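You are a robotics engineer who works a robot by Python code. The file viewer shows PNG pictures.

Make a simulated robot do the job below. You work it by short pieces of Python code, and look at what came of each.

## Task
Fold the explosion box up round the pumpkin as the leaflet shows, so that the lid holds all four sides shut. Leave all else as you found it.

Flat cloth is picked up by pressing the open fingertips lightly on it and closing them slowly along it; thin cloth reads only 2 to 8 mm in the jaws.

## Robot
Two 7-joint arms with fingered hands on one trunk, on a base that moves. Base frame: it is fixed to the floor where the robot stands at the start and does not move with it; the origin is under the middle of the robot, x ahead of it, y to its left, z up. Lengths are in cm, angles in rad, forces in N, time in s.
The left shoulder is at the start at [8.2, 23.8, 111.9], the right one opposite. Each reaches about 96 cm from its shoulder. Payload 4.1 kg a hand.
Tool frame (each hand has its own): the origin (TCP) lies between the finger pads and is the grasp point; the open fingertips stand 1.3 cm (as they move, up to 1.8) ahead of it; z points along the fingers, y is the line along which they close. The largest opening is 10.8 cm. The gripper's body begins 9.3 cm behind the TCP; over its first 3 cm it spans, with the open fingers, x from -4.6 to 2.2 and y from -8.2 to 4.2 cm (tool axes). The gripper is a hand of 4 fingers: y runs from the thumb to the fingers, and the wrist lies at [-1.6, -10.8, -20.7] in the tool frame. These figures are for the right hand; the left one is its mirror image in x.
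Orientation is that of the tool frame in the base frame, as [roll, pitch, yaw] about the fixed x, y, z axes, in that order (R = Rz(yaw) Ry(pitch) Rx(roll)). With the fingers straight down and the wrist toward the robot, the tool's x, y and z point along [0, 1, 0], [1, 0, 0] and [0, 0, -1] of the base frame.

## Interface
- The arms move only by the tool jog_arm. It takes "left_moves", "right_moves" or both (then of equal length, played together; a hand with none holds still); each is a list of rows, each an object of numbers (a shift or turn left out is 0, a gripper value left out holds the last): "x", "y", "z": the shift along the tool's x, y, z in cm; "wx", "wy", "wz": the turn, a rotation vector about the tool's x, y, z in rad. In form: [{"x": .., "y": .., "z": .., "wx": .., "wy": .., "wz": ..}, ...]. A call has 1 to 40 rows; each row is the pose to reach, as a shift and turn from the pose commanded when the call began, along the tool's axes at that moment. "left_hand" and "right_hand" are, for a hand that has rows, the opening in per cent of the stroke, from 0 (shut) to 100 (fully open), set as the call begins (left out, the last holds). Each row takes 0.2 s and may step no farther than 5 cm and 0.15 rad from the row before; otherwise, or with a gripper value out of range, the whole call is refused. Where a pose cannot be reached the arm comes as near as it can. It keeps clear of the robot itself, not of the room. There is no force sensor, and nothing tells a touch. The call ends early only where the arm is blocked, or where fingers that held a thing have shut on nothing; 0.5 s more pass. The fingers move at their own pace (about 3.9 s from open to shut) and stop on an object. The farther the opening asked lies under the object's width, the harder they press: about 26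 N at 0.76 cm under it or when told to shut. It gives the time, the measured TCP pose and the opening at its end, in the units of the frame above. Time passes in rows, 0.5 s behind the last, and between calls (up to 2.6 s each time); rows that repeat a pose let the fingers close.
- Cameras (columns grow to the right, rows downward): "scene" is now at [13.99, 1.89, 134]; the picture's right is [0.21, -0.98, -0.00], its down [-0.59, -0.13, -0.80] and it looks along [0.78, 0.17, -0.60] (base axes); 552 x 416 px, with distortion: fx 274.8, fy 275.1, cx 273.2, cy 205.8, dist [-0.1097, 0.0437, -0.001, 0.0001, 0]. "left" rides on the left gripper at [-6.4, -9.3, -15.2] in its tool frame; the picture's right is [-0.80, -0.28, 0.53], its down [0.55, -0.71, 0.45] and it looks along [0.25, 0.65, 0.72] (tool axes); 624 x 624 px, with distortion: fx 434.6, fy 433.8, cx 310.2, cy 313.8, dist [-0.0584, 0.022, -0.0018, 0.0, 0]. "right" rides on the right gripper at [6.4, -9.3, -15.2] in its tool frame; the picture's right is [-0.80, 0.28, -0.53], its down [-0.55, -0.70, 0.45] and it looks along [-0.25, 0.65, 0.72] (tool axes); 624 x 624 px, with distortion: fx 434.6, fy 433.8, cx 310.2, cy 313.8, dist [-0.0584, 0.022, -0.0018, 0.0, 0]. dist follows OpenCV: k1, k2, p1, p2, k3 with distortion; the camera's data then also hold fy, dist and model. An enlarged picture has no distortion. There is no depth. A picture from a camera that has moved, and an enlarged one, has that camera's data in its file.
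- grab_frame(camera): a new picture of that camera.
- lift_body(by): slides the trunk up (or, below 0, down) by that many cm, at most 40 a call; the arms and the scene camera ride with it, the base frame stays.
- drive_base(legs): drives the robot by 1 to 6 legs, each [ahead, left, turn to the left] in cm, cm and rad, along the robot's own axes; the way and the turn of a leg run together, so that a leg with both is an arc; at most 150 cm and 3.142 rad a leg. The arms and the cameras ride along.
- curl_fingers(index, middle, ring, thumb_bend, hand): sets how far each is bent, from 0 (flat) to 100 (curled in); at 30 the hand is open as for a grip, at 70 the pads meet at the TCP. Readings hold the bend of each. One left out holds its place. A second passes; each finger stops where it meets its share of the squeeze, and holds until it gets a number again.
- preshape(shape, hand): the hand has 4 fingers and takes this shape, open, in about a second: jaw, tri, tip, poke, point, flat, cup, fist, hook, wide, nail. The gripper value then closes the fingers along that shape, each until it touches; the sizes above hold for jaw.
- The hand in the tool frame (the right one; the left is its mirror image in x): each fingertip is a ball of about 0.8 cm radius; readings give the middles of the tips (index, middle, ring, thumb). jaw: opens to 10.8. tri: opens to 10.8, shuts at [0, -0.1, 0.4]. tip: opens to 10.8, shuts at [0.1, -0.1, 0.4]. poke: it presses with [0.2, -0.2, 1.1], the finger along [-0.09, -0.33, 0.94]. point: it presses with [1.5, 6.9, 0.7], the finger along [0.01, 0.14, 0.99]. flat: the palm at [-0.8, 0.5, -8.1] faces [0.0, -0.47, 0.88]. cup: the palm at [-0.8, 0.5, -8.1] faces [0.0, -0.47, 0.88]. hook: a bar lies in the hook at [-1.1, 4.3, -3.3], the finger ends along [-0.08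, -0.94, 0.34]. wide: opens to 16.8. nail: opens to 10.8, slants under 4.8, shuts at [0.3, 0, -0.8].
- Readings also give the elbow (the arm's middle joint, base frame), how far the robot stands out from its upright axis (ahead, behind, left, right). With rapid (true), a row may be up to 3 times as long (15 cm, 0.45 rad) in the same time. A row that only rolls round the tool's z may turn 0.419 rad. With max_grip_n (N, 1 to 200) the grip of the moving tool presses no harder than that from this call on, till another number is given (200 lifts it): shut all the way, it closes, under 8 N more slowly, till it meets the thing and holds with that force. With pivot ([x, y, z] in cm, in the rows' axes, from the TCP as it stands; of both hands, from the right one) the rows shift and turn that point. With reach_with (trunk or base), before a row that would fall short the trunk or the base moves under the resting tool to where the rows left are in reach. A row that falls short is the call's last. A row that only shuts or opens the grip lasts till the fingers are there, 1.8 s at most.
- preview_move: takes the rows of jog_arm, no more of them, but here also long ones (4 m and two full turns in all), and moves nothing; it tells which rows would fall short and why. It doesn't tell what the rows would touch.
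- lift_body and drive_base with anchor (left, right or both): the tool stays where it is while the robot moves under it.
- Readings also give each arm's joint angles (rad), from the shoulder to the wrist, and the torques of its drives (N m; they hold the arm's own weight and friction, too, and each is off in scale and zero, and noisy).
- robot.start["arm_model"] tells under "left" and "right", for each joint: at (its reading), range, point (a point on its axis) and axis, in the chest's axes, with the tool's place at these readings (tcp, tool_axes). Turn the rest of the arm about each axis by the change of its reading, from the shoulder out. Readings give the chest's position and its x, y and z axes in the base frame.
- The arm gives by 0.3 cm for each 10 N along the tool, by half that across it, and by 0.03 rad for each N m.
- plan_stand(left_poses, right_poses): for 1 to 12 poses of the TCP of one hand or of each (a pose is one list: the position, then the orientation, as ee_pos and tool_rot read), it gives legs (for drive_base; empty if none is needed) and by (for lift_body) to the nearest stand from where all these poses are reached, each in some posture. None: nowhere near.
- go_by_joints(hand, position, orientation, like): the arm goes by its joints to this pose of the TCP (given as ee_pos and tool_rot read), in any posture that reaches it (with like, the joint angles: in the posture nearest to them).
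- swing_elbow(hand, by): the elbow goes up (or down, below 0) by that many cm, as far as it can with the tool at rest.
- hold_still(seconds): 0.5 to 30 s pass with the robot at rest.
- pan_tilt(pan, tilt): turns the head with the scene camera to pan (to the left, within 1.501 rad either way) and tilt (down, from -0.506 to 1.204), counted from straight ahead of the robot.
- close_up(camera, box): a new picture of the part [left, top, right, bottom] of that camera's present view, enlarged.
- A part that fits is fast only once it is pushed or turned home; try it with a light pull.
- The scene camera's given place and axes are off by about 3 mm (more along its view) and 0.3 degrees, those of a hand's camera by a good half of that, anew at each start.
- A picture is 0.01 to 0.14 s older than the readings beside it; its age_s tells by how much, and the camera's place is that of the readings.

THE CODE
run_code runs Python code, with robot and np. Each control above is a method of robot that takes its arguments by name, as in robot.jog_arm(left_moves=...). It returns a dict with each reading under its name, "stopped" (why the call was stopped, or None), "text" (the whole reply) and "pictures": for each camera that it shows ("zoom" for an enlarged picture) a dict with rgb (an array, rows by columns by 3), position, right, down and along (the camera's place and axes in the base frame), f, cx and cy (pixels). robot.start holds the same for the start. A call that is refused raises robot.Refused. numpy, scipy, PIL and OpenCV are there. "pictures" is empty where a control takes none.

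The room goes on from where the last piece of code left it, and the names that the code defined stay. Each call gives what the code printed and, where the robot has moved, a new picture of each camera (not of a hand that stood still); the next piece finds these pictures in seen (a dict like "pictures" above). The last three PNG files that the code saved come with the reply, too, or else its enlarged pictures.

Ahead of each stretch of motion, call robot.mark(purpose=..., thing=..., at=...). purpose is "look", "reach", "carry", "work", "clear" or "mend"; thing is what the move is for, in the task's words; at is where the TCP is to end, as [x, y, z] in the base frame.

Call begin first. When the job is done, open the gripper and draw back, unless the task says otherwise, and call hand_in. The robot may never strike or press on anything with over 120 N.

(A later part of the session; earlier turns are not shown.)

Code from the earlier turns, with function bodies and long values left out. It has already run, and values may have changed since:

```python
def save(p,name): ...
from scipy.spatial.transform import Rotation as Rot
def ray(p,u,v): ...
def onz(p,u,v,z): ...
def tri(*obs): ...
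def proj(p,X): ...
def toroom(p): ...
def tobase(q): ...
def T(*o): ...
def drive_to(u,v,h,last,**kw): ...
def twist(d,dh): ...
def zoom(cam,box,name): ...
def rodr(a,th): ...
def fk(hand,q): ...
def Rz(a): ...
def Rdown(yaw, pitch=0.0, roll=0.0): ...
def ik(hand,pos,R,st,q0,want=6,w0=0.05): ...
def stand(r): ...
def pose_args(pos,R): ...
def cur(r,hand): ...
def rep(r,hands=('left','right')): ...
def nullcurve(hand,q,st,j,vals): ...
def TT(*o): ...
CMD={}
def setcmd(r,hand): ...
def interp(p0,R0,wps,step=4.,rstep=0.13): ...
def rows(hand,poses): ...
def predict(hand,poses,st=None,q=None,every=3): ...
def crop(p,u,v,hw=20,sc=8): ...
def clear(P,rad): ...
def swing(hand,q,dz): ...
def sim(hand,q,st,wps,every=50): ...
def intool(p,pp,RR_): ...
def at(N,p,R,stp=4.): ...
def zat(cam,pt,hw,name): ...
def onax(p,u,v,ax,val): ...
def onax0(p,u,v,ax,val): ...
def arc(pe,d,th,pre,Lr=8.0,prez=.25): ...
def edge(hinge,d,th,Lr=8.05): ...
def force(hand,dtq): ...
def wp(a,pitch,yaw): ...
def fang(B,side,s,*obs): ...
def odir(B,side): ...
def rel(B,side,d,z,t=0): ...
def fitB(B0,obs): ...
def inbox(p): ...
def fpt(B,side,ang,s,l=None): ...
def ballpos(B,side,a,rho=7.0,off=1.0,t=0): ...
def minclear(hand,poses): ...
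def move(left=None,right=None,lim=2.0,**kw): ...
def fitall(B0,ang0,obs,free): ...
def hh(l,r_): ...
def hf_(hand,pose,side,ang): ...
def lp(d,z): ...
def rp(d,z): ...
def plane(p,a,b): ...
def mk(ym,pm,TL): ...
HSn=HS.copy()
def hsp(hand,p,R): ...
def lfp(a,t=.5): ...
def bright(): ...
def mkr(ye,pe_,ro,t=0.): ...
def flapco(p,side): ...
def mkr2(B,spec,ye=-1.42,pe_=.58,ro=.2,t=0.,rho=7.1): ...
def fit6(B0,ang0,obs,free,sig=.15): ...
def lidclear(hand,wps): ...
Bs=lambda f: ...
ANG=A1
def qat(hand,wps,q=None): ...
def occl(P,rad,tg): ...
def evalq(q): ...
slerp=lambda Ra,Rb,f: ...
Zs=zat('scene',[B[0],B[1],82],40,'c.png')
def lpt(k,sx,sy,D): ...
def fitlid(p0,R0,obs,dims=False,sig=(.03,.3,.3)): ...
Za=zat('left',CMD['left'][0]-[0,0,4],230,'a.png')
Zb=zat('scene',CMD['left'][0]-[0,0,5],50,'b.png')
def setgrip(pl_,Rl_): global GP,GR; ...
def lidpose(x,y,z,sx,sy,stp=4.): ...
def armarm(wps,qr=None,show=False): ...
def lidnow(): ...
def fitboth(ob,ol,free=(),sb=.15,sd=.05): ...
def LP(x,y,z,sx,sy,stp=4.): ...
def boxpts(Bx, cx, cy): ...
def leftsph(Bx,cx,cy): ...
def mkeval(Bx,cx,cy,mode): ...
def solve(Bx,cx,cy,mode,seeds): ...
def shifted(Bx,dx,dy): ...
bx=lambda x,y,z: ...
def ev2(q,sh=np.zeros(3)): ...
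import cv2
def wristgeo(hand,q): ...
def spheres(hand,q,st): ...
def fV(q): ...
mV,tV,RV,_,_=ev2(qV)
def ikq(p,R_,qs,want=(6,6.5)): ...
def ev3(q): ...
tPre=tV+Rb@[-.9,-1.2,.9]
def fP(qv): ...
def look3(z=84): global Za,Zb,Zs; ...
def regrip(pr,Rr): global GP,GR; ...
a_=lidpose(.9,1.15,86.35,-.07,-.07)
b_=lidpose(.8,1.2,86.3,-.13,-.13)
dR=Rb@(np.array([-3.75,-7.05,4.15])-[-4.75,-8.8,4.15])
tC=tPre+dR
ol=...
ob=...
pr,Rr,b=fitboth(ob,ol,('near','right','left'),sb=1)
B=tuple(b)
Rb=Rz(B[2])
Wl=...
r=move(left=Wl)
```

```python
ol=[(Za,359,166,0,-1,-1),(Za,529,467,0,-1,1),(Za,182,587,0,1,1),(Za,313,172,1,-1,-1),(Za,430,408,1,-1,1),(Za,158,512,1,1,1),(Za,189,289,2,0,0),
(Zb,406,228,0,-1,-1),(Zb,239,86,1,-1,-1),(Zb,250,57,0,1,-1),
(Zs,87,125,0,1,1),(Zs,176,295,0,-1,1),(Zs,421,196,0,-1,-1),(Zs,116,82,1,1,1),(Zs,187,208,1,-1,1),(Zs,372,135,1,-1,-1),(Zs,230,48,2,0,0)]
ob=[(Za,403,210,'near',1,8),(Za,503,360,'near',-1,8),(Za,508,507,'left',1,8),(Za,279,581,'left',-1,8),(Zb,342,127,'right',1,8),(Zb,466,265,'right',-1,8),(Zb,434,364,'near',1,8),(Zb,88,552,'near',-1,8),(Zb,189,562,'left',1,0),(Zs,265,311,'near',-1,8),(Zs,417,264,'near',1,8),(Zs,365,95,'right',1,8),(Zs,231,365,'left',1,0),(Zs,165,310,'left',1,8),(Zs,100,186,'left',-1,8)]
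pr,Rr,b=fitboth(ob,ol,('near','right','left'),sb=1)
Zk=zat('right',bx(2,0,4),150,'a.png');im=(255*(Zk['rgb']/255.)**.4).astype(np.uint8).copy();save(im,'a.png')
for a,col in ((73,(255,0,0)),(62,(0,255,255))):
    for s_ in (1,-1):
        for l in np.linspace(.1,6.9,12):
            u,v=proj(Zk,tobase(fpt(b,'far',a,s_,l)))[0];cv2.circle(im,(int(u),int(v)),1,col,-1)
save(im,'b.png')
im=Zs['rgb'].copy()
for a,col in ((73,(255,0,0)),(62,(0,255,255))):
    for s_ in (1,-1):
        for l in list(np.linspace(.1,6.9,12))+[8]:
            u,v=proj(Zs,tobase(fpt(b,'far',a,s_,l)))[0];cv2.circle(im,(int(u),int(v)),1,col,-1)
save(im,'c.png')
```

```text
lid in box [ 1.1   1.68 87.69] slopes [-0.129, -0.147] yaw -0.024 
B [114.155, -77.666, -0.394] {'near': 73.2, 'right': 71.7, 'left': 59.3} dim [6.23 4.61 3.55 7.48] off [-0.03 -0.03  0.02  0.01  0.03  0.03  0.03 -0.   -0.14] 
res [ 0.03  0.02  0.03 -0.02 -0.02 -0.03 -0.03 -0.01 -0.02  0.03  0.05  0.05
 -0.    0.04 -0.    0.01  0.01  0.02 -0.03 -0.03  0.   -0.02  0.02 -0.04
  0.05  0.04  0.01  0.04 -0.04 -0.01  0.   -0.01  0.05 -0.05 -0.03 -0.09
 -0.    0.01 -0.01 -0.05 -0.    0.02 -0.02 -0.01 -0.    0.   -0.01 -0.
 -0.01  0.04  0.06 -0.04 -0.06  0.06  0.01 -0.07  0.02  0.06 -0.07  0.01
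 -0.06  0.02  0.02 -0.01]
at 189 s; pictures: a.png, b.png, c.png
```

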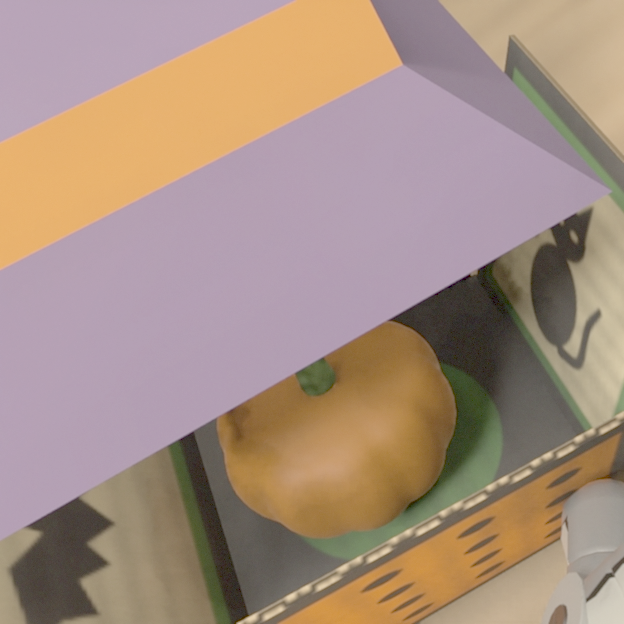

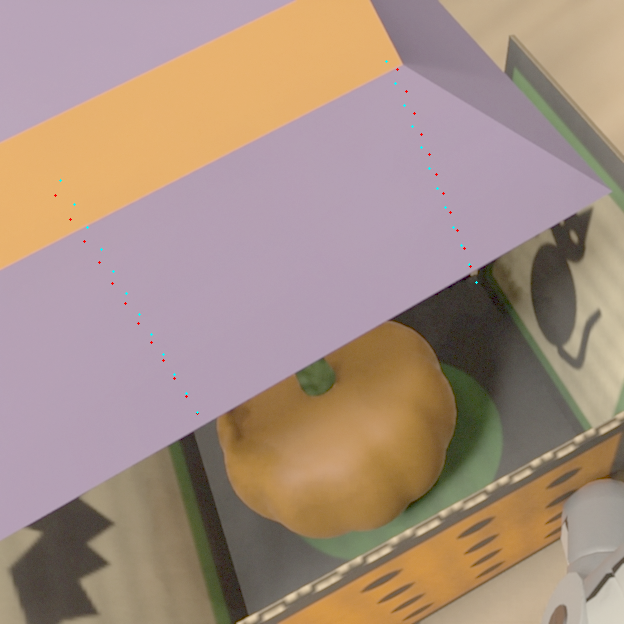

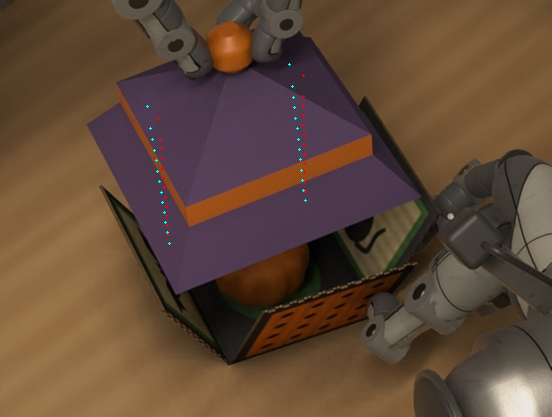

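```python
B=tuple(b);Rb=Rz(B[2]);c0=np.array([B[0],B[1],78.]);regrip(pr,Rr);ANG.update(near=73.2,right=71.7,left=59.3)
LM=np.array([Rz(k*np.pi/2)@[hw,t,z] for k in range(4) for hw,z in ((6.23,0),(5.4,1.2),(4.62,2.4),(4.62,3.5)) for t in np.linspace(-hw,hw,25)])
def lidRp(x,y,z,sx,sy): return np.array([x,y,z-78.]),Rot.from_rotvec([sy,-sx,0]).as_matrix()
def handlid(L5,pose=None):
    p,R_=lidRp(*L5);ph,Rh=pose or cur(r,'right');Hh=(ph+HSn[:,:3]@Rh.T-c0)@Rb
    D=np.linalg.norm(Hh[:,None]-(p+LM@R_.T)[None],axis=2).min(axis=1)-HSn[:,3];return round(D.min(),2),int(D.argmin())
def corners(L5,an):
    p,R_=lidRp(*L5);o=[]
    for sd,ax,sg in (('left',1,1),('far',0,1),('right',1,-1),('near',0,-1)):
        c=[R_.T@(fpt((0,0,0),sd,an[sd],s_)-[0,0,78]-p) for s_ in (1,-1)]
        o.append(sd[0]+':'+' '.join('(in %.2f d %.2f)'%(6.23-x[ax]*sg,x[2]) for x in c))
    return '  '.join(o)
def pushed(L5,an):
    p,R_=lidRp(*L5);an=dict(an)
    for sd,ax in (('left',1),('far',0)):
        while any(x[2]>0 and x[ax]>6.03-.67*x[2] for x in [R_.T@(fpt((0,0,0),sd,an[sd],s_)-[0,0,78]-p) for s_ in (1,-1)]): an[sd]+=.2
    return an
path=[(2.2,2.7,87.3,-.14,-.17),(2.7,3.15,86.6,-.15,-.19),(2.7,3.15,86.0,-.15,-.19),(2.6,3.0,85.6,-.15,-.19),(2.2,2.5,85.7,-.15,-.185),(1.6,1.9,86.0,-.145,-.175),(.9,1.15,86.25,-.14,-.16),(.2,.3,86.35,-.13,-.145),(-.4,-.45,86.4,-.125,-.13),(-.8,-1.0,86.4,-.12,-.12),(-1.05,-1.3,86.4,-.12,-.12)]
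for f0 in (62,73.5):
    an=dict(ANG,far=f0)
    for L5 in path+[(-1,-1.2,85.8,-.05,-.05),(-.9,-1.1,85.4,-.02,-.02),(-.8,-1,85.1,0,0)]:
        an=pushed(L5,an);print(L5,round(an['left']),round(an['far']),corners(L5,an),handlid(L5))
print(minclear('left',interp(*CMD['left'],[lidpose(*x) for x in path])),armarm([lidpose(*x) for x in path]),armarm([lidpose(-.8,-1,85.1,0,0)]))
```

```text
(2.2, 2.7, 87.3, -0.14, -0.17) 59 62 l:(in 0.37 d -2.13) (in 0.46 d -1.00)  f:(in 0.36 d -0.99) (in 0.26 d -2.36)  r:(in -2.69 d -2.78) (in -2.60 d -3.91)  n:(in -1.99 d -3.75) (in -2.09 d -2.37) (np.float64(4.33), 17)
(2.7, 3.15, 86.6, -0.15, -0.19) 59 62 l:(in 0.89 d -1.56) (in 1.01 d -0.34)  f:(in 0.94 d -0.37) (in 0.83 d -1.91)  r:(in -3.20 d -2.42) (in -3.09 d -3.63)  n:(in -2.54 d -3.44) (in -2.66 d -1.90) (np.float64(4.66), 16)
(2.7, 3.15, 86.0, -0.15, -0.19) 59 62 l:(in 1.01 d -0.97) (in 1.12 d 0.24)  f:(in 1.03 d 0.21) (in 0.92 d -1.33)  r:(in -3.31 d -1.83) (in -3.20 d -3.05)  n:(in -2.63 d -2.85) (in -2.75 d -1.32) (np.float64(4.44), 16)
(2.6, 3.0, 85.6, -0.15, -0.19) 59 62 l:(in 0.94 d -0.54) (in 1.05 d 0.67)  f:(in 1.00 d 0.64) (in 0.88 d -0.90)  r:(in -3.24 d -1.40) (in -3.13 d -2.61)  n:(in -2.59 d -2.42) (in -2.71 d -0.89) (np.float64(4.21), 16)
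(2.2, 2.5, 85.7, -0.15, -0.185) 61 63 l:(in 0.62 d -0.45) (in 0.73 d 0.76)  f:(in 0.70 d 0.73) (in 0.59 d -0.77)  r:(in -2.75 d -1.30) (in -2.63 d -2.51)  n:(in -2.19 d -2.33) (in -2.30 d -0.84) (np.float64(3.81), 16)
(1.6, 1.9, 86.0, -0.145, -0.175) 66 68 l:(in 0.64 d -0.38) (in 0.74 d 0.79)  f:(in 0.72 d 0.77) (in 0.62 d -0.65)  r:(in -2.12 d -1.32) (in -2.02 d -2.50)  n:(in -1.58 d -2.33) (in -1.68 d -0.91) (np.float64(3.26), 16)
(0.9, 1.15, 86.25, -0.14, -0.16) 71 73 l:(in 0.68 d -0.29) (in 0.77 d 0.84)  f:(in 0.78 d 0.84) (in 0.68 d -0.46)  r:(in -1.37 d -1.24) (in -1.28 d -2.37)  n:(in -0.87 d -2.23) (in -0.96 d -0.94) (np.float64(2.61), 16)
(0.2, 0.3, 86.35, -0.13, -0.145) 78 79 l:(in 0.79 d -0.09) (in 0.87 d 0.96)  f:(in 0.86 d 0.94) (in 0.78 d -0.23)  r:(in -0.54 d -1.04) (in -0.47 d -2.10)  n:(in -0.19 d -1.97) (in -0.27 d -0.79) (np.float64(1.88), 16)
(-0.4, -0.45, 86.4, -0.125, -0.13) 84 83 l:(in 0.81 d -0.01) (in 0.88 d 1.01)  f:(in 0.88 d 1.00) (in 0.82 d -0.05)  r:(in 0.19 d -0.84) (in 0.25 d -1.85)  n:(in 0.39 d -1.75) (in 0.32 d -0.70) (np.float64(1.29), 16)
(-0.8, -1.0, 86.4, -0.12, -0.12) 88 86 l:(in 0.83 d 0.05) (in 0.89 d 1.02)  f:(in 0.91 d 1.03) (in 0.85 d 0.06)  r:(in 0.72 d -0.69) (in 0.78 d -1.66)  n:(in 0.77 d -1.57) (in 0.71 d -0.60) (np.float64(0.87), 16)
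(-1.05, -1.3, 86.4, -0.12, -0.12) 90 88 l:(in 0.85 d 0.08) (in 0.91 d 1.06)  f:(in 0.95 d 1.08) (in 0.89 d 0.10)  r:(in 1.02 d -0.62) (in 1.07 d -1.60)  n:(in 1.02 d -1.51) (in 0.96 d -0.53) (np.float64(0.63), 16)
(-1, -1.2, 85.8, -0.05, -0.05) 90 88 l:(in 0.98 d 0.51) (in 0.99 d 0.92)  f:(in 0.98 d 0.92) (in 0.97 d 0.52)  r:(in 0.84 d -0.03) (in 0.85 d -0.44)  n:(in 0.85 d -0.36) (in 0.84 d 0.05) (np.float64(0.22), 16)
(-0.9, -1.1, 85.4, -0.02, -0.02) 90 88 l:(in 1.07 d 0.84) (in 1.08 d 1.00)  f:(in 1.06 d 1.00) (in 1.06 d 0.84)  r:(in 0.73 d 0.38) (in 0.73 d 0.21)  n:(in 0.74 d 0.28) (in 0.74 d 0.45) (np.float64(-0.44), 6)
(-0.8, -1, 85.1, 0, 0) 90 88 l:(in 1.16 d 1.10) (in 1.16 d 1.10)  f:(in 1.14 d 1.10) (in 1.14 d 1.10)  r:(in 0.64 d 0.69) (in 0.64 d 0.69)  n:(in 0.64 d 0.75) (in 0.64 d 0.75) (np.float64(-0.6), 6)
(2.2, 2.7, 87.3, -0.14, -0.17) 59 74 l:(in 0.37 d -2.13) (in 0.46 d -1.00)  f:(in 1.94 d -0.59) (in 1.85 d -1.97)  r:(in -2.69 d -2.78) (in -2.60 d -3.91)  n:(in -1.99 d -3.75) (in -2.09 d -2.37) (np.float64(4.33), 17)
(2.7, 3.15, 86.6, -0.15, -0.19) 59 74 l:(in 0.89 d -1.56) (in 1.01 d -0.34)  f:(in 2.53 d 0.00) (in 2.41 d -1.53)  r:(in -3.20 d -2.42) (in -3.09 d -3.63)  n:(in -2.54 d -3.44) (in -2.66 d -1.90) (np.float64(4.66), 16)
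(2.7, 3.15, 86.0, -0.15, -0.19) 59 74 l:(in 1.01 d -0.97) (in 1.12 d 0.24)  f:(in 2.62 d 0.58) (in 2.50 d -0.95)  r:(in -3.31 d -1.83) (in -3.20 d -3.05)  n:(in -2.63 d -2.85) (in -2.75 d -1.32) (np.float64(4.44), 16)
(2.6, 3.0, 85.6, -0.15, -0.19) 59 74 l:(in 0.94 d -0.54) (in 1.05 d 0.67)  f:(in 2.58 d 1.02) (in 2.47 d -0.52)  r:(in -3.24 d -1.40) (in -3.13 d -2.61)  n:(in -2.59 d -2.42) (in -2.71 d -0.89) (np.float64(4.21), 16)
(2.2, 2.5, 85.7, -0.15, -0.185) 61 74 l:(in 0.62 d -0.45) (in 0.73 d 0.76)  f:(in 2.18 d 1.07) (in 2.07 d -0.43)  r:(in -2.75 d -1.30) (in -2.63 d -2.51)  n:(in -2.19 d -2.33) (in -2.30 d -0.84) (np.float64(3.81), 16)
(1.6, 1.9, 86.0, -0.145, -0.175) 66 74 l:(in 0.64 d -0.38) (in 0.74 d 0.79)  f:(in 1.54 d 0.93) (in 1.44 d -0.49)  r:(in -2.12 d -1.32) (in -2.02 d -2.50)  n:(in -1.58 d -2.33) (in -1.68 d -0.91) (np.float64(3.26), 16)
(0.9, 1.15, 86.25, -0.14, -0.16) 71 74 l:(in 0.68 d -0.29) (in 0.77 d 0.84)  f:(in 0.82 d 0.84) (in 0.73 d -0.45)  r:(in -1.37 d -1.24) (in -1.28 d -2.37)  n:(in -0.87 d -2.23) (in -0.96 d -0.94) (np.float64(2.61), 16)
(0.2, 0.3, 86.35, -0.13, -0.145) 78 79 l:(in 0.79 d -0.09) (in 0.87 d 0.96)  f:(in 0.84 d 0.94) (in 0.77 d -0.23)  r:(in -0.54 d -1.04) (in -0.47 d -2.10)  n:(in -0.19 d -1.97) (in -0.27 d -0.79) (np.float64(1.88), 16)
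(-0.4, -0.45, 86.4, -0.125, -0.13) 84 83 l:(in 0.81 d -0.01) (in 0.88 d 1.01)  f:(in 0.90 d 1.00) (in 0.83 d -0.05)  r:(in 0.19 d -0.84) (in 0.25 d -1.85)  n:(in 0.39 d -1.75) (in 0.32 d -0.70) (np.float64(1.29), 16)
(-0.8, -1.0, 86.4, -0.12, -0.12) 88 86 l:(in 0.83 d 0.05) (in 0.89 d 1.02)  f:(in 0.89 d 1.03) (in 0.84 d 0.06)  r:(in 0.72 d -0.69) (in 0.78 d -1.66)  n:(in 0.77 d -1.57) (in 0.71 d -0.60) (np.float64(0.87), 16)
(-1.05, -1.3, 86.4, -0.12, -0.12) 90 88 l:(in 0.85 d 0.08) (in 0.91 d 1.06)  f:(in 0.93 d 1.08) (in 0.87 d 0.11)  r:(in 1.02 d -0.62) (in 1.07 d -1.60)  n:(in 1.02 d -1.51) (in 0.96 d -0.53) (np.float64(0.63), 16)
(-1, -1.2, 85.8, -0.05, -0.05) 90 88 l:(in 0.98 d 0.51) (in 0.99 d 0.92)  f:(in 0.96 d 0.92) (in 0.95 d 0.52)  r:(in 0.84 d -0.03) (in 0.85 d -0.44)  n:(in 0.85 d -0.36) (in 0.84 d 0.05) (np.float64(0.22), 16)
(-0.9, -1.1, 85.4, -0.02, -0.02) 90 88 l:(in 1.07 d 0.84) (in 1.08 d 1.00)  f:(in 1.05 d 1.00) (in 1.05 d 0.84)  r:(in 0.73 d 0.38) (in 0.73 d 0.21)  n:(in 0.74 d 0.28) (in 0.74 d 0.45) (np.float64(-0.44), 6)
(-0.8, -1, 85.1, 0, 0) 90 88 l:(in 1.16 d 1.10) (in 1.16 d 1.10)  f:(in 1.13 d 1.10) (in 1.13 d 1.10)  r:(in 0.64 d 0.69) (in 0.64 d 0.69)  n:(in 0.64 d 0.75) (in 0.64 d 0.75) (np.float64(-0.6), 6)
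[13.86 33.66  3.82 19.28 25.84] 6.979303395152096 5.314824497948926
at 189 s; pictures: none, as the robot has not moved
```

```python
Wl=[lidpose(*x) for x in path[:7]]
robot.mark(purpose='work',thing='lid over the four sides',at=tobase(lidpose(*path[-1])[0]).tolist())
r=move(left=Wl)
look3()
```

```text
left min clear [13.86 37.49  3.82 19.28 27.85]
left cmd [117.17 -76.2   93.87] err [ 0.01 -0.02 -0.08] [0.002, -0.005, 0.006]
stopped None t 191.1 stand [ 74.31 -27.18  -0.41 130.91]
left [117.18 -76.22  93.79] y [-0.28 -0.94  0.17] z [-0.23 -0.1  -0.97] w 1.23 tri [65.0, 70.0, 100.0, 64.0] 
  elbow [120.26 -31.31 119.74] q [ 1.28  0.05 -1.28  1.07  1.72 -0.72 -0.4 ] clear [14.7  37.19  7.09 20.6  27.88]
  tips [[-1.09, 1.41, 0.38], [0.99, 0.9, 0.09], [2.73, -0.37, -7.13], [-0.08, -1.47, 0.32]] 
  tips room [[115.68, -77.25, 93.87], [117.82, -77.39, 93.66], [121.49, -76.0, 100.1], [117.45, -74.84, 93.25]] 
  tq [23.83, 2.93, 11.08, 4.41, -0.67, 0.35, -0.04]
at 191 s; pictures: scene, left, a.png, b.png, c.png
```

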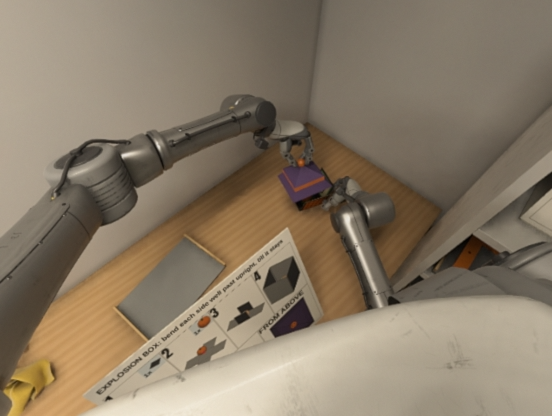

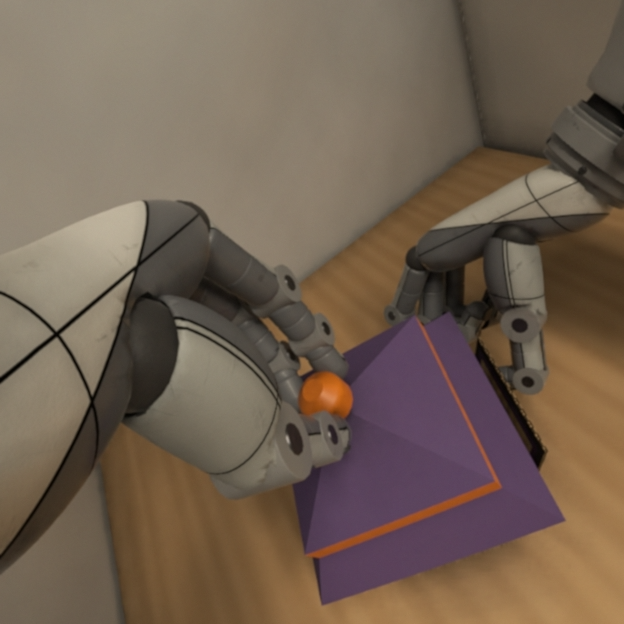

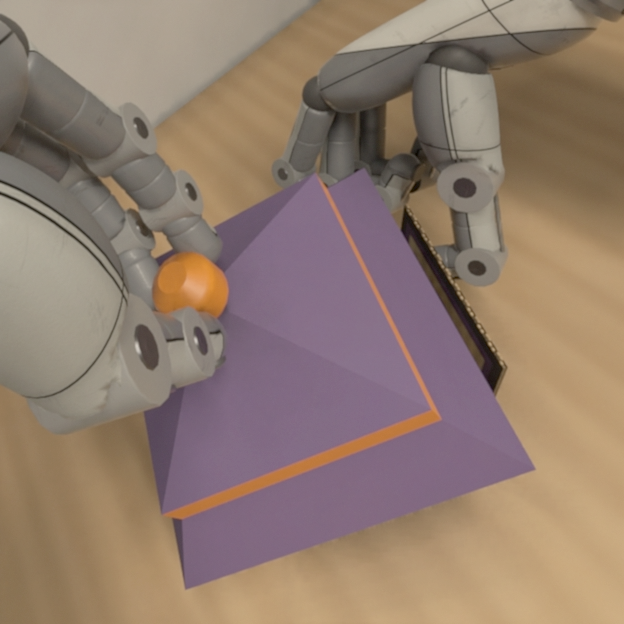

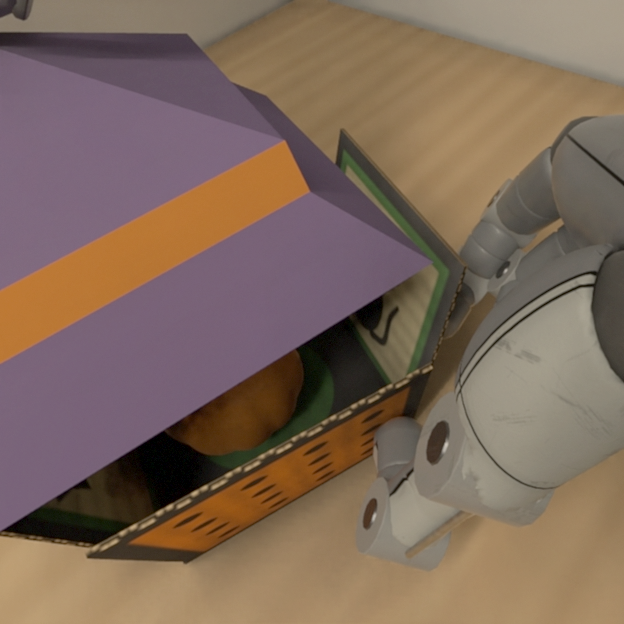

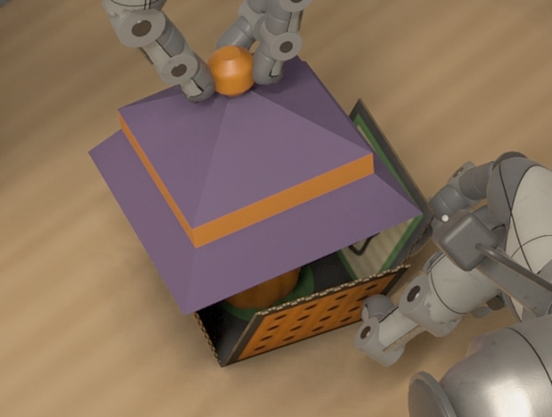

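```python
r=move(left=[lidpose(*x) for x in [(.55,.72,86.3,-.135,-.152)]+path[7:]])
look3()
```

```text
left min clear [14.38 33.66  7.43 20.27 25.84]
left cmd [114.17 -77.94  94.09] err [ 0.16 -0.14 -0.09] [-0.004, 0.002, 0.006]
stopped None t 192.8 stand [ 74.31 -27.18  -0.41 130.96]
left [114.33 -78.08  94.  ] y [-0.29 -0.95  0.14] z [-0.21 -0.08 -0.97] w 1.22 tri [65.0, 70.0, 100.0, 64.0] 
  elbow [118.99 -33.12 121.05] q [ 1.33  0.   -1.35  1.07  1.68 -0.68 -0.29] clear [14.34 33.5  10.53 20.99 25.84]
  tips [[-0.82, 1.52, 0.39], [0.98, 0.81, 0.15], [2.73, -0.37, -7.13], [-0.01, -1.56, 0.2]] 
  tips room [[113.05, -79.3, 93.97], [114.98, -79.17, 93.8], [118.48, -78.01, 100.42], [114.73, -76.62, 93.59]] 
  tq [22.62, 2.6, 10.96, 3.39, -0.74, 0.49, -0.1]
at 193 s; pictures: scene, left, a.png, b.png, c.png
```

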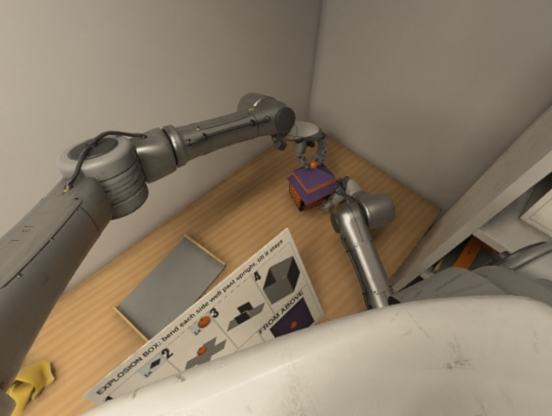

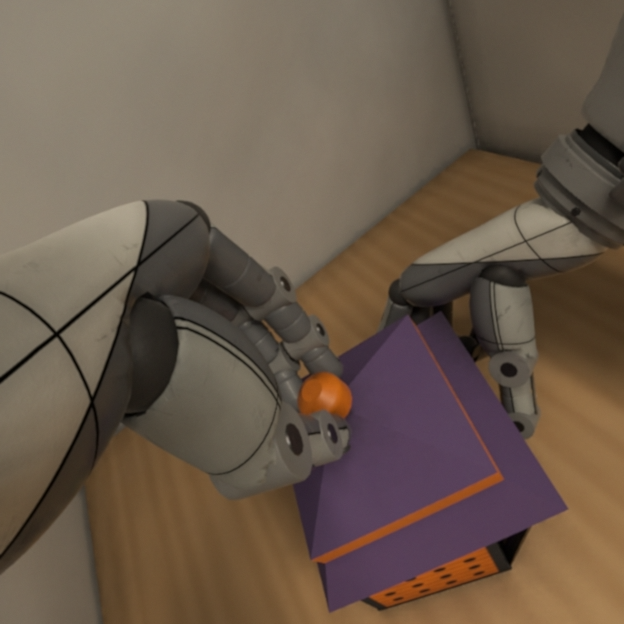

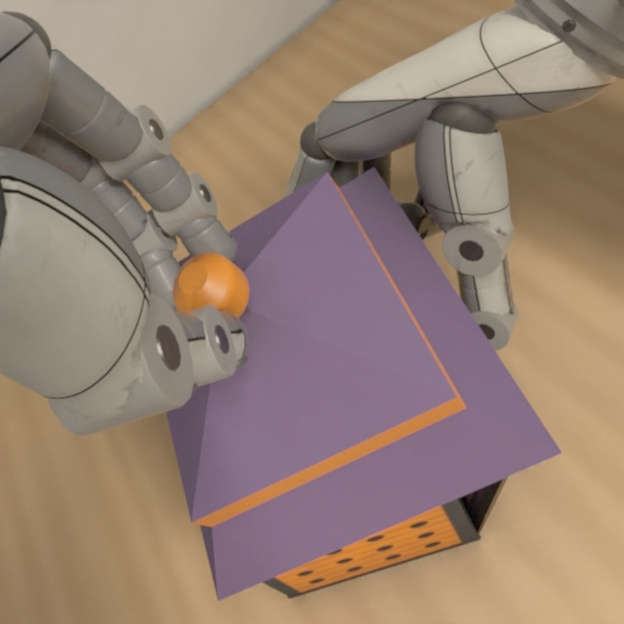

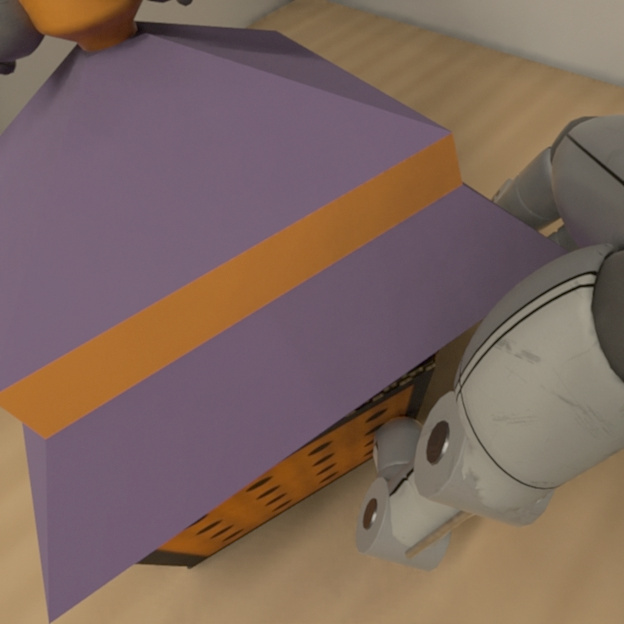

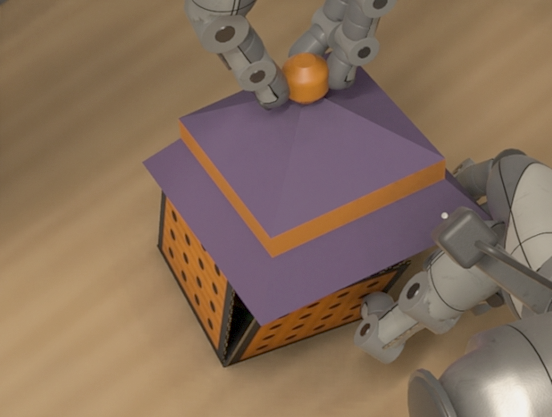

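```python
ol=[(Za,373,166,0,-1,-1),(Za,562,452,0,-1,1),(Za,219,601,0,1,1),(Za,326,172,1,-1,-1),(Za,460,397,1,-1,1),(Za,192,521,1,1,1),(Za,211,289,2,0,0),
(Zb,452,132,1,-1,-1),(Zb,276,30,1,1,-1),(Zb,49,624,0,-1,1),
(Zs,142,162,0,1,1),(Zs,261,327,0,-1,1),(Zs,179,119,1,1,1),(Zs,272,241,1,-1,1),(Zs,445,159,1,-1,-1),(Zs,305,78,2,0,0)]
ob=[(Za,481,539,'left',1,0),(Za,290,599,'left',-1,0),(Zb,435,358,'near',1,8),(Zb,190,569,'left',1,0),(Zs,226,367,'left',1,0),(Zs,157,247,'left',-1,0)]
pr,Rr,b=fitboth(ob,ol,('near',),sb=.4)
B=tuple(b);Rb=Rz(B[2]);c0=np.array([B[0],B[1],78.])
def cornersR(p,R_,an):
    o=[]
    for sd,ax,sg in (('left',1,1),('far',0,1),('right',1,-1),('near',0,-1)):
        c=[R_.T@(fpt((0,0,0),sd,an[sd],s_)-p) for s_ in (1,-1)]
        o.append(sd[0]+':'+' '.join('(in %.2f d %.2f)'%(6.23-x[ax]*sg,x[2]) for x in c))
    return '  '.join(o)
print(cornersR(pr,Rr,dict(left=87,far=86,right=72,near=73.5)))
Zk=zat('right',bx(-5,-5,7),70,'a.png');save((255*(Zk['rgb']/255.)**.5).astype(np.uint8),'a.png')
print([inbox(cur(r,'right')[0]+cur(r,'right')[1]@np.array(x)) for x in r['right_fingertips']])
```

```text
lid in box [-0.95 -1.39 86.35] slopes [-0.135, -0.101] yaw 0.044 
B [114.137, -77.433, -0.365] {'near': 73.6} dim [6.22 4.59 3.5  7.5 ] off [ 0.05  0.04  0.17 -0.04  0.01  0.23 -0.01  0.01  0.06] 
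res [ 0.02 -0.    0.02 -0.   -0.07  0.    0.07 -0.01 -0.04 -0.01  0.02  0.06
  0.    0.02  0.01 -0.   -0.01 -0.    0.03  0.01  0.01  0.01  0.05 -0.04
 -0.01  0.04 -0.02 -0.05  0.    0.01  0.02 -0.01 -0.06 -0.05  0.06 -0.02
 -0.04  0.02 -0.01 -0.02 -0.08  0.    0.02  0.05]
l:(in 0.24 d 0.06) (in 0.66 d 1.12)  f:(in 0.51 d 1.14) (in 0.81 d 0.27)  r:(in 0.91 d -0.43) (in 1.32 d -1.50)  n:(in 0.86 d -1.46) (in 1.16 d -0.59)
[array([-3.03, -6.5 ,  4.29]), array([-7.35, -6.68,  7.38]), array([-9.16, -7.69,  6.96]), array([-6.4 , -3.04,  4.46])]
at 193 s; pictures: a.png
```

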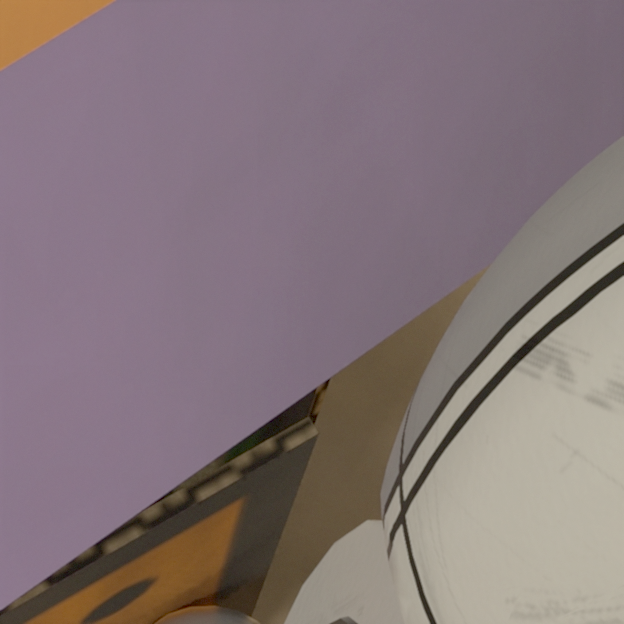

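```python
regrip(pr,Rr)
LV=[(-.95,-1.3,86.05,-.09,-.07),(-.9,-1.22,85.7,-.05,-.04),(-.85,-1.15,85.4,-.02,-.015),(-.72,-1.0,85.15,0,0),(-.5,-.7,85.0,0,0),(-.22,-.3,84.9,0,0),(0,0,84.8,0,0)]
Wl=[lidpose(*x) for x in LV]
Wl[0]=(Wl[0][0],Rz(.025)@Wl[0][1]);Wl[1]=(Wl[1][0],Rz(.01)@Wl[1][1])
Wr=[(tC+Rb@[i_,i_,-d],RV) for d,i_ in ((.45,.1),(.95,.25),(1.35,.35),(1.5,.1),(1.4,-.6),(1.1,-1.4),(.8,-2.0))]
print([handlid(a,b_) for a,b_ in zip(LV,Wr)],handlid((0,0,82.5,0,0),Wr[-1]),armarm(Wl[:4]))
r=move(left=Wl,right=Wr)
look3(83)
```

```text
[(np.float64(0.52), 16), (np.float64(0.34), 16), (np.float64(0.22), 16), (np.float64(0.48), 16), (np.float64(0.88), 6), (np.float64(1.86), 7), (np.float64(2.6), 7)] (np.float64(1.24), 13) 5.266343231801361
left min clear [13.03 30.76 11.49 19.92 25.06]
right min clear [ 7.21  3.56 32.55  4.83 19.75]
left cmd [114.3  -77.41  92.68] err [ 0.01 -0.05 -0.1 ] [-0.004, 0.004, -0.002]
right cmd [105.93 -81.22  80.88] err [-0.01 -0.04 -0.01] [0.006, 0.002, 0.002]
stopped None t 194.7 stand [ 74.27 -27.32  -0.41 130.83]
left [114.32 -77.46  92.58] y [-0.35 -0.94  0.04] z [-0.05 -0.02 -1.  ] w 1.21 tri [65.0, 70.0, 100.0, 64.0] 
  elbow [118.94 -33.93 122.62] q [ 1.4  -0.01 -1.49  1.12  1.57 -0.65 -0.2 ] clear [13.07 31.65 12.59 20.21 25.61]
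  tips [[-0.82, 1.52, 0.39], [0.98, 0.81, 0.15], [2.73, -0.37, -7.13], [-0.01, -1.56, 0.2]] 
  tips room [[112.99, -78.6, 92.28], [114.94, -78.56, 92.42], [117.37, -77.92, 99.57], [114.85, -76.0, 92.32]] 
  tq [22.75, 3.86, 11.51, 2.2, -0.97, 0.37, -0.09]
right [105.92 -81.26  80.87] y [ 0.34 -0.94 -0.03] z [ 0.54  0.22 -0.81] w 3.24 nail [65.0, 93.0, 95.0, 30.0] 
  elbow [ 61.62 -57.39  94.22] q [-0.24  0.25 -0.02  1.96  0.07 -0.89  1.13] clear [10.84  1.75 35.79  5.66 19.52]
  tips [[0.11, 2.37, -0.71], [-0.88, -0.41, -5.13], [-2.78, -0.81, -5.97], [-0.13, -2.45, -0.9]] 
  tips room [[106.42, -83.62, 81.43], [102.32, -82.25, 84.52], [100.27, -82.55, 84.1], [104.5, -79.19, 81.6]] 
  tq [5.75, 4.98, 1.76, 11.52, -1.0, 1.29, 0.11]
at 195 s; pictures: scene, right, left, a.png, b.png, c.png
```

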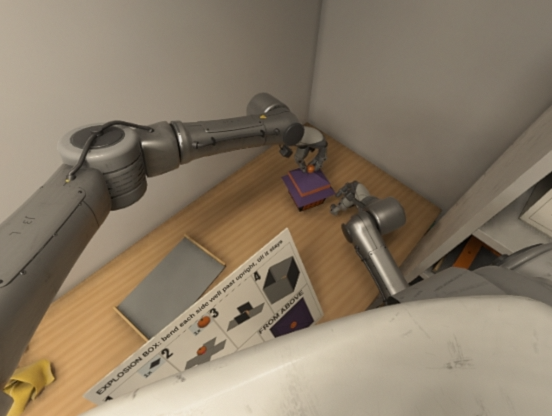

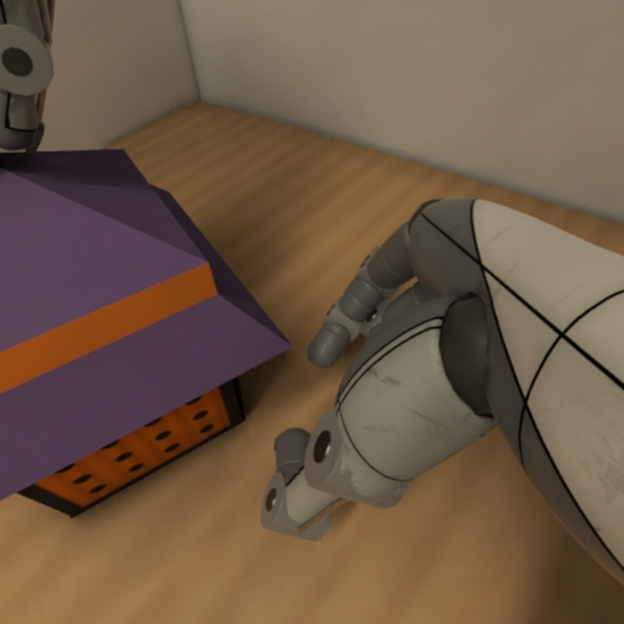

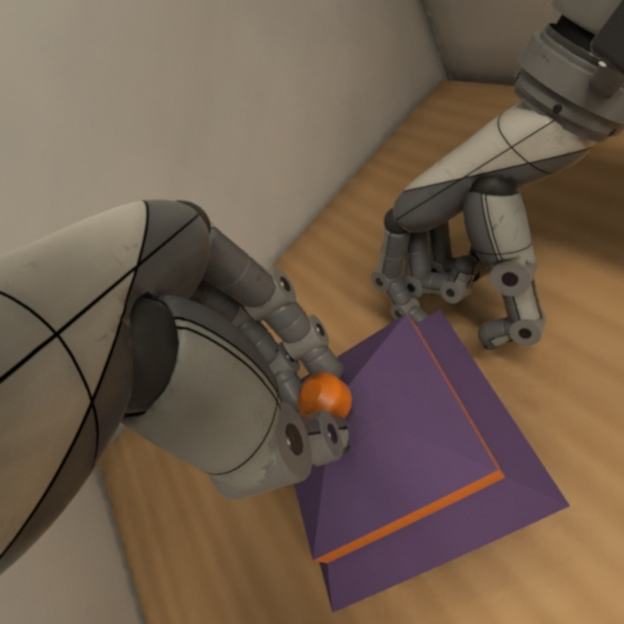

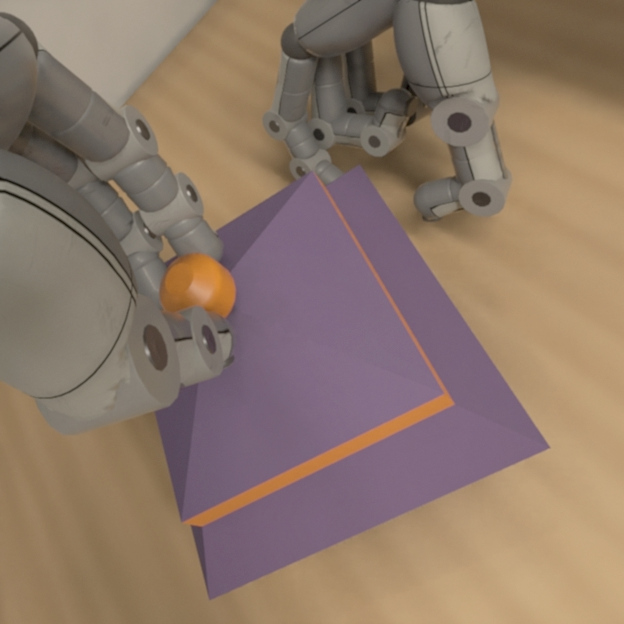

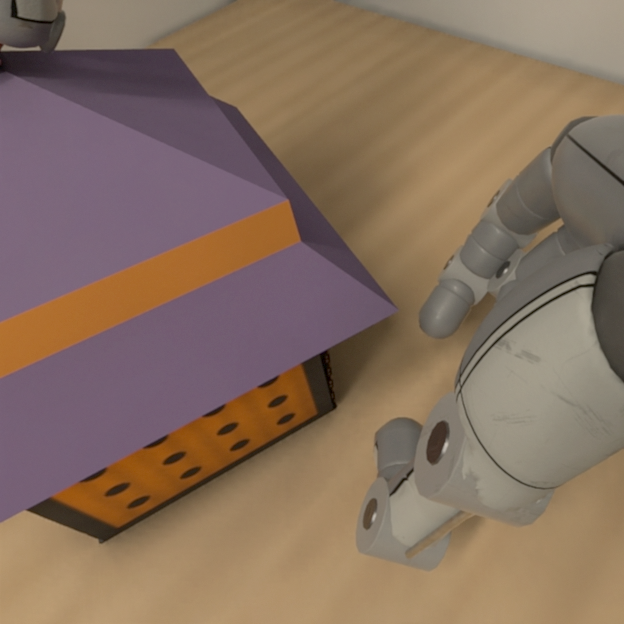

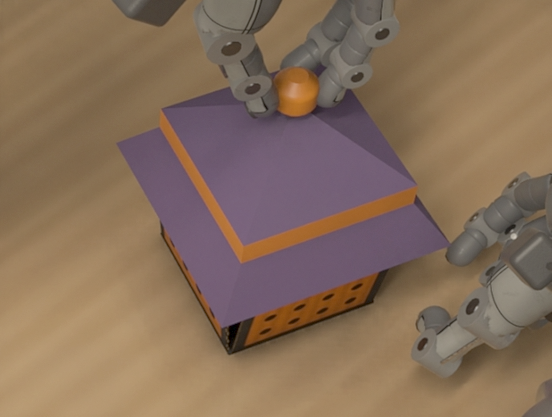

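```python
ol=[(Za,359,165,0,-1,-1),(Za,550,447,0,-1,1),(Za,210,600,0,1,1),(Za,312,171,1,-1,-1),(Za,448,393,1,-1,1),(Za,182,521,1,1,1),(Za,198,289,2,0,0),
(Zb,290,198,1,-1,-1),(Zb,174,48,1,1,-1),(Zb,398,311,0,-1,-1),(Zb,236,107,0,1,-1),
(Zs,117,143,0,1,1),(Zs,222,327,0,-1,1),(Zs,450,247,0,-1,-1),(Zs,159,108,1,1,1),(Zs,241,247,1,-1,1),(Zs,417,185,1,-1,-1),(Zs,297,91,2,0,0)]
ob=[(Zb,102,544,'left',1,0),(Zb,337,408,'near',1,0),(Zs,228,356,'left',1,0),(Zs,160,235,'left',-1,0),(Zs,373,303,'near',1,0)]
pr,Rr,b=fitboth(ob,ol,sb=.4)
B=tuple(b);Rb=Rz(B[2]);c0=np.array([B[0],B[1],78.])
print(cornersR(pr,Rr,dict(left=82,far=82,right=82,near=82)))
tq0=np.array(r['left_joint torques'])
```

```text
lid in box [-0.19  0.04 84.84] slopes [-0.018, 0.007] yaw -0.003 
B [114.116, -77.423, -0.361] {} dim [6.2  4.61 3.53 7.49] off [ 0.04 -0.05  0.12 -0.07 -0.03  0.35  0.02  0.09  0.13] 
res [ 0.04  0.02  0.   -0.01 -0.01 -0.03  0.06 -0.04 -0.06 -0.    0.    0.06
 -0.02  0.01 -0.01  0.04  0.   -0.01  0.02 -0.02 -0.01 -0.   -0.07 -0.01
 -0.04  0.    0.01 -0.06  0.04  0.03  0.09 -0.02  0.04  0.07 -0.07 -0.01
  0.04 -0.01 -0.06  0.03  0.04 -0.04  0.07  0.05 -0.1   0.01]
l:(in 1.11 d 1.18) (in 1.09 d 1.32)  f:(in 0.91 d 1.35) (in 0.88 d 1.40)  r:(in 1.04 d 1.39) (in 1.02 d 1.25)  n:(in 1.25 d 1.22) (in 1.23 d 1.16)
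at 195 s; pictures: none, as the robot has not moved
```

```python
regrip(pr,Rr)
Wl=[lidpose(-.1,0,84.55,-.01,.003),lidpose(0,0,84.2,0,0),lidpose(0,0,82.8,0,0,.29)]
robot.mark(purpose='work',thing='lid, pressed home',at=tobase(Wl[-1][0]).tolist())
r=move(left=Wl);print(force('left',np.array(r['left_joint torques'])-tq0))
look3(82)
```

```text
left min clear [12.27 31.61 12.59 17.91 25.78]
left cmd [114.36 -77.42  90.65] err [ 0.23 -0.18 -0.09] [-0.001, -0.001, 0.002]
stopped None t 196.7 stand [ 74.28 -27.33  -0.41 130.84]
left [114.58 -77.6   90.56] y [-0.35 -0.94  0.04] z [-0.03 -0.03 -1.  ] w 1.27 tri [65.0, 70.0, 100.0, 63.0] 
  elbow [118.34 -34.28 121.32] q [ 1.36 -0.03 -1.51  1.09  1.54 -0.62 -0.2 ] clear [12.35 31.51 13.16 18.2  25.64]
  tips [[-0.82, 1.52, 0.39], [0.98, 0.81, 0.15], [2.73, -0.37, -7.13], [-0.01, -1.56, 0.2]] 
  tips room [[113.27, -78.75, 90.25], [115.22, -78.7, 90.43], [117.51, -77.96, 97.61], [115.11, -76.14, 90.29]] 
  tq [22.56, 3.26, 10.85, 2.9, -1.08, 0.51, -0.03]
[-0.35 -1.5  -1.63]
at 197 s; pictures: scene, left, a.png, b.png, c.png
```

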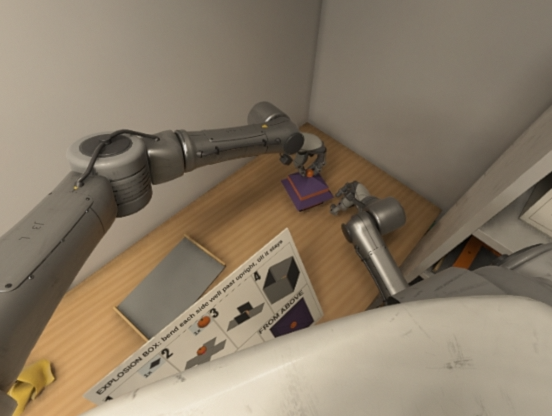

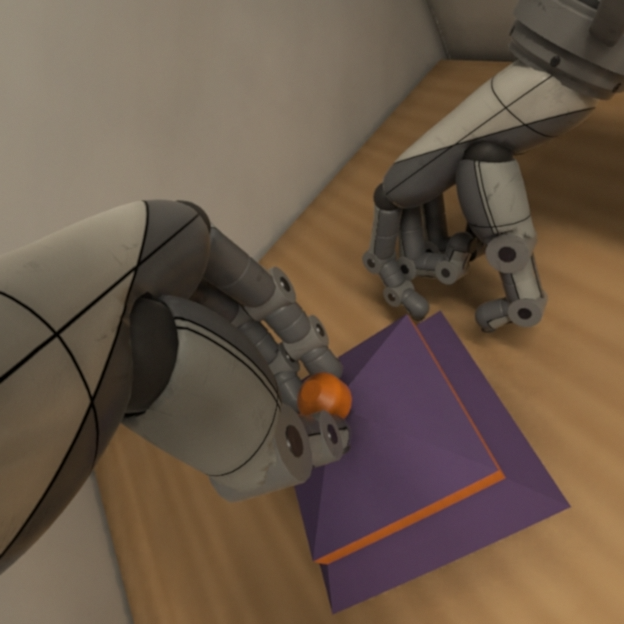

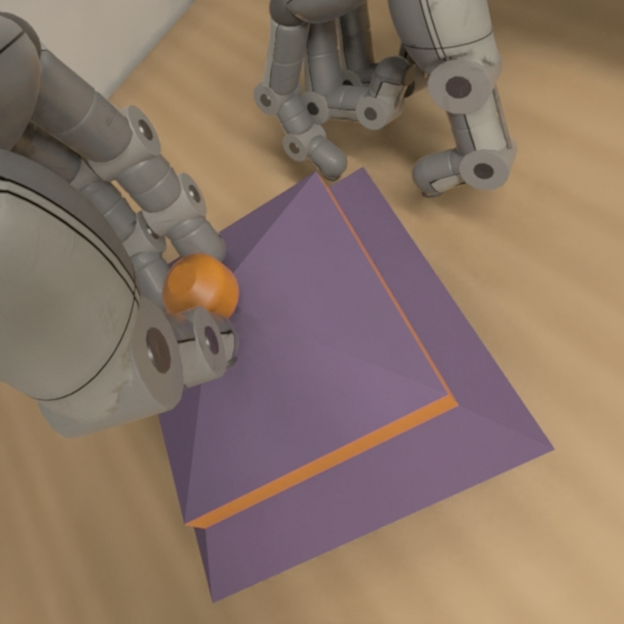

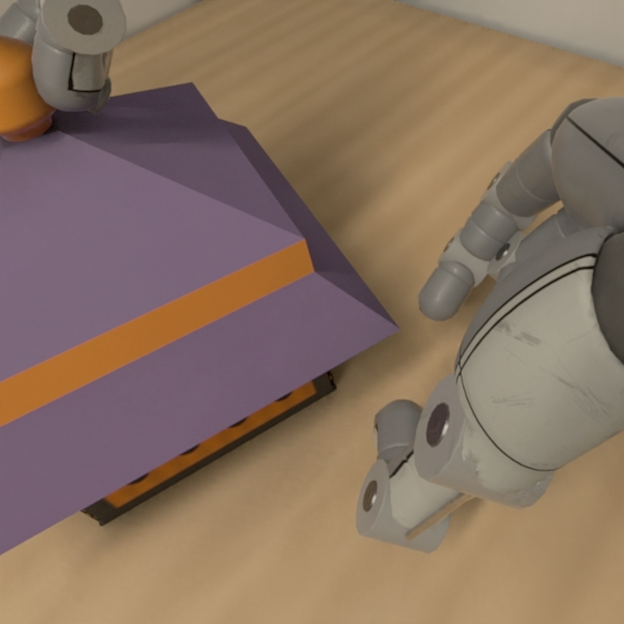

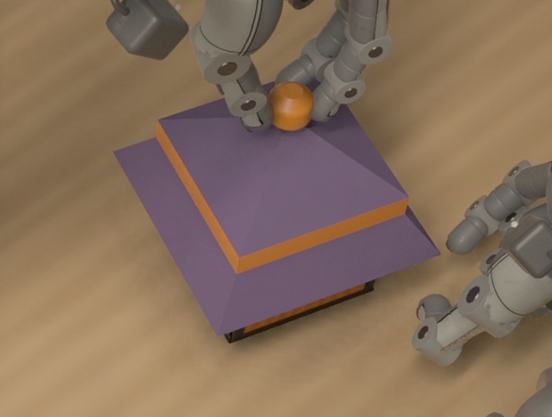

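```python
tq1=np.array(r['left_joint torques']);z1=cur(r,'left')[0][2]
r=move(left=[lidpose(0,0,82.35,0,0,.16)]);print(force('left',np.array(r['left_joint torques'])-tq1),cur(r,'left')[0][2]-z1)
look3(82)
```

```text
left min clear [12.08 31.6  13.15 17.46 25.85]
left cmd [114.36 -77.42  90.2 ] err [ 0.21 -0.11  0.16] [-0.003, 0.002, 0.004]
stopped None t 197.8 stand [ 74.24 -27.14  -0.41 131.13]
left [114.57 -77.53  90.36] y [-0.34 -0.94  0.04] z [-0.04 -0.03 -1.  ] w 1.38 tri [66.0, 70.0, 100.0, 63.0] 
  elbow [118.28 -34.59 121.19] q [ 1.36 -0.03 -1.51  1.07  1.54 -0.62 -0.21] clear [12.31 31.45 13.29 18.27 25.7 ]
  tips [[-0.94, 1.37, 0.34], [0.94, 0.74, 0.2], [2.73, -0.37, -7.13], [-0.03, -1.7, 0.22]] 
  tips room [[113.21, -78.5, 90.1], [115.19, -78.55, 90.17], [117.52, -77.88, 97.4], [115.12, -75.93, 90.07]] 
  tq [20.15, 1.6, 8.9, 2.35, -0.78, -0.1, -0.09]
[-0.72 -0.5  -5.94] -0.20000000000000284
at 198 s; pictures: scene, a.png, b.png, c.png
```

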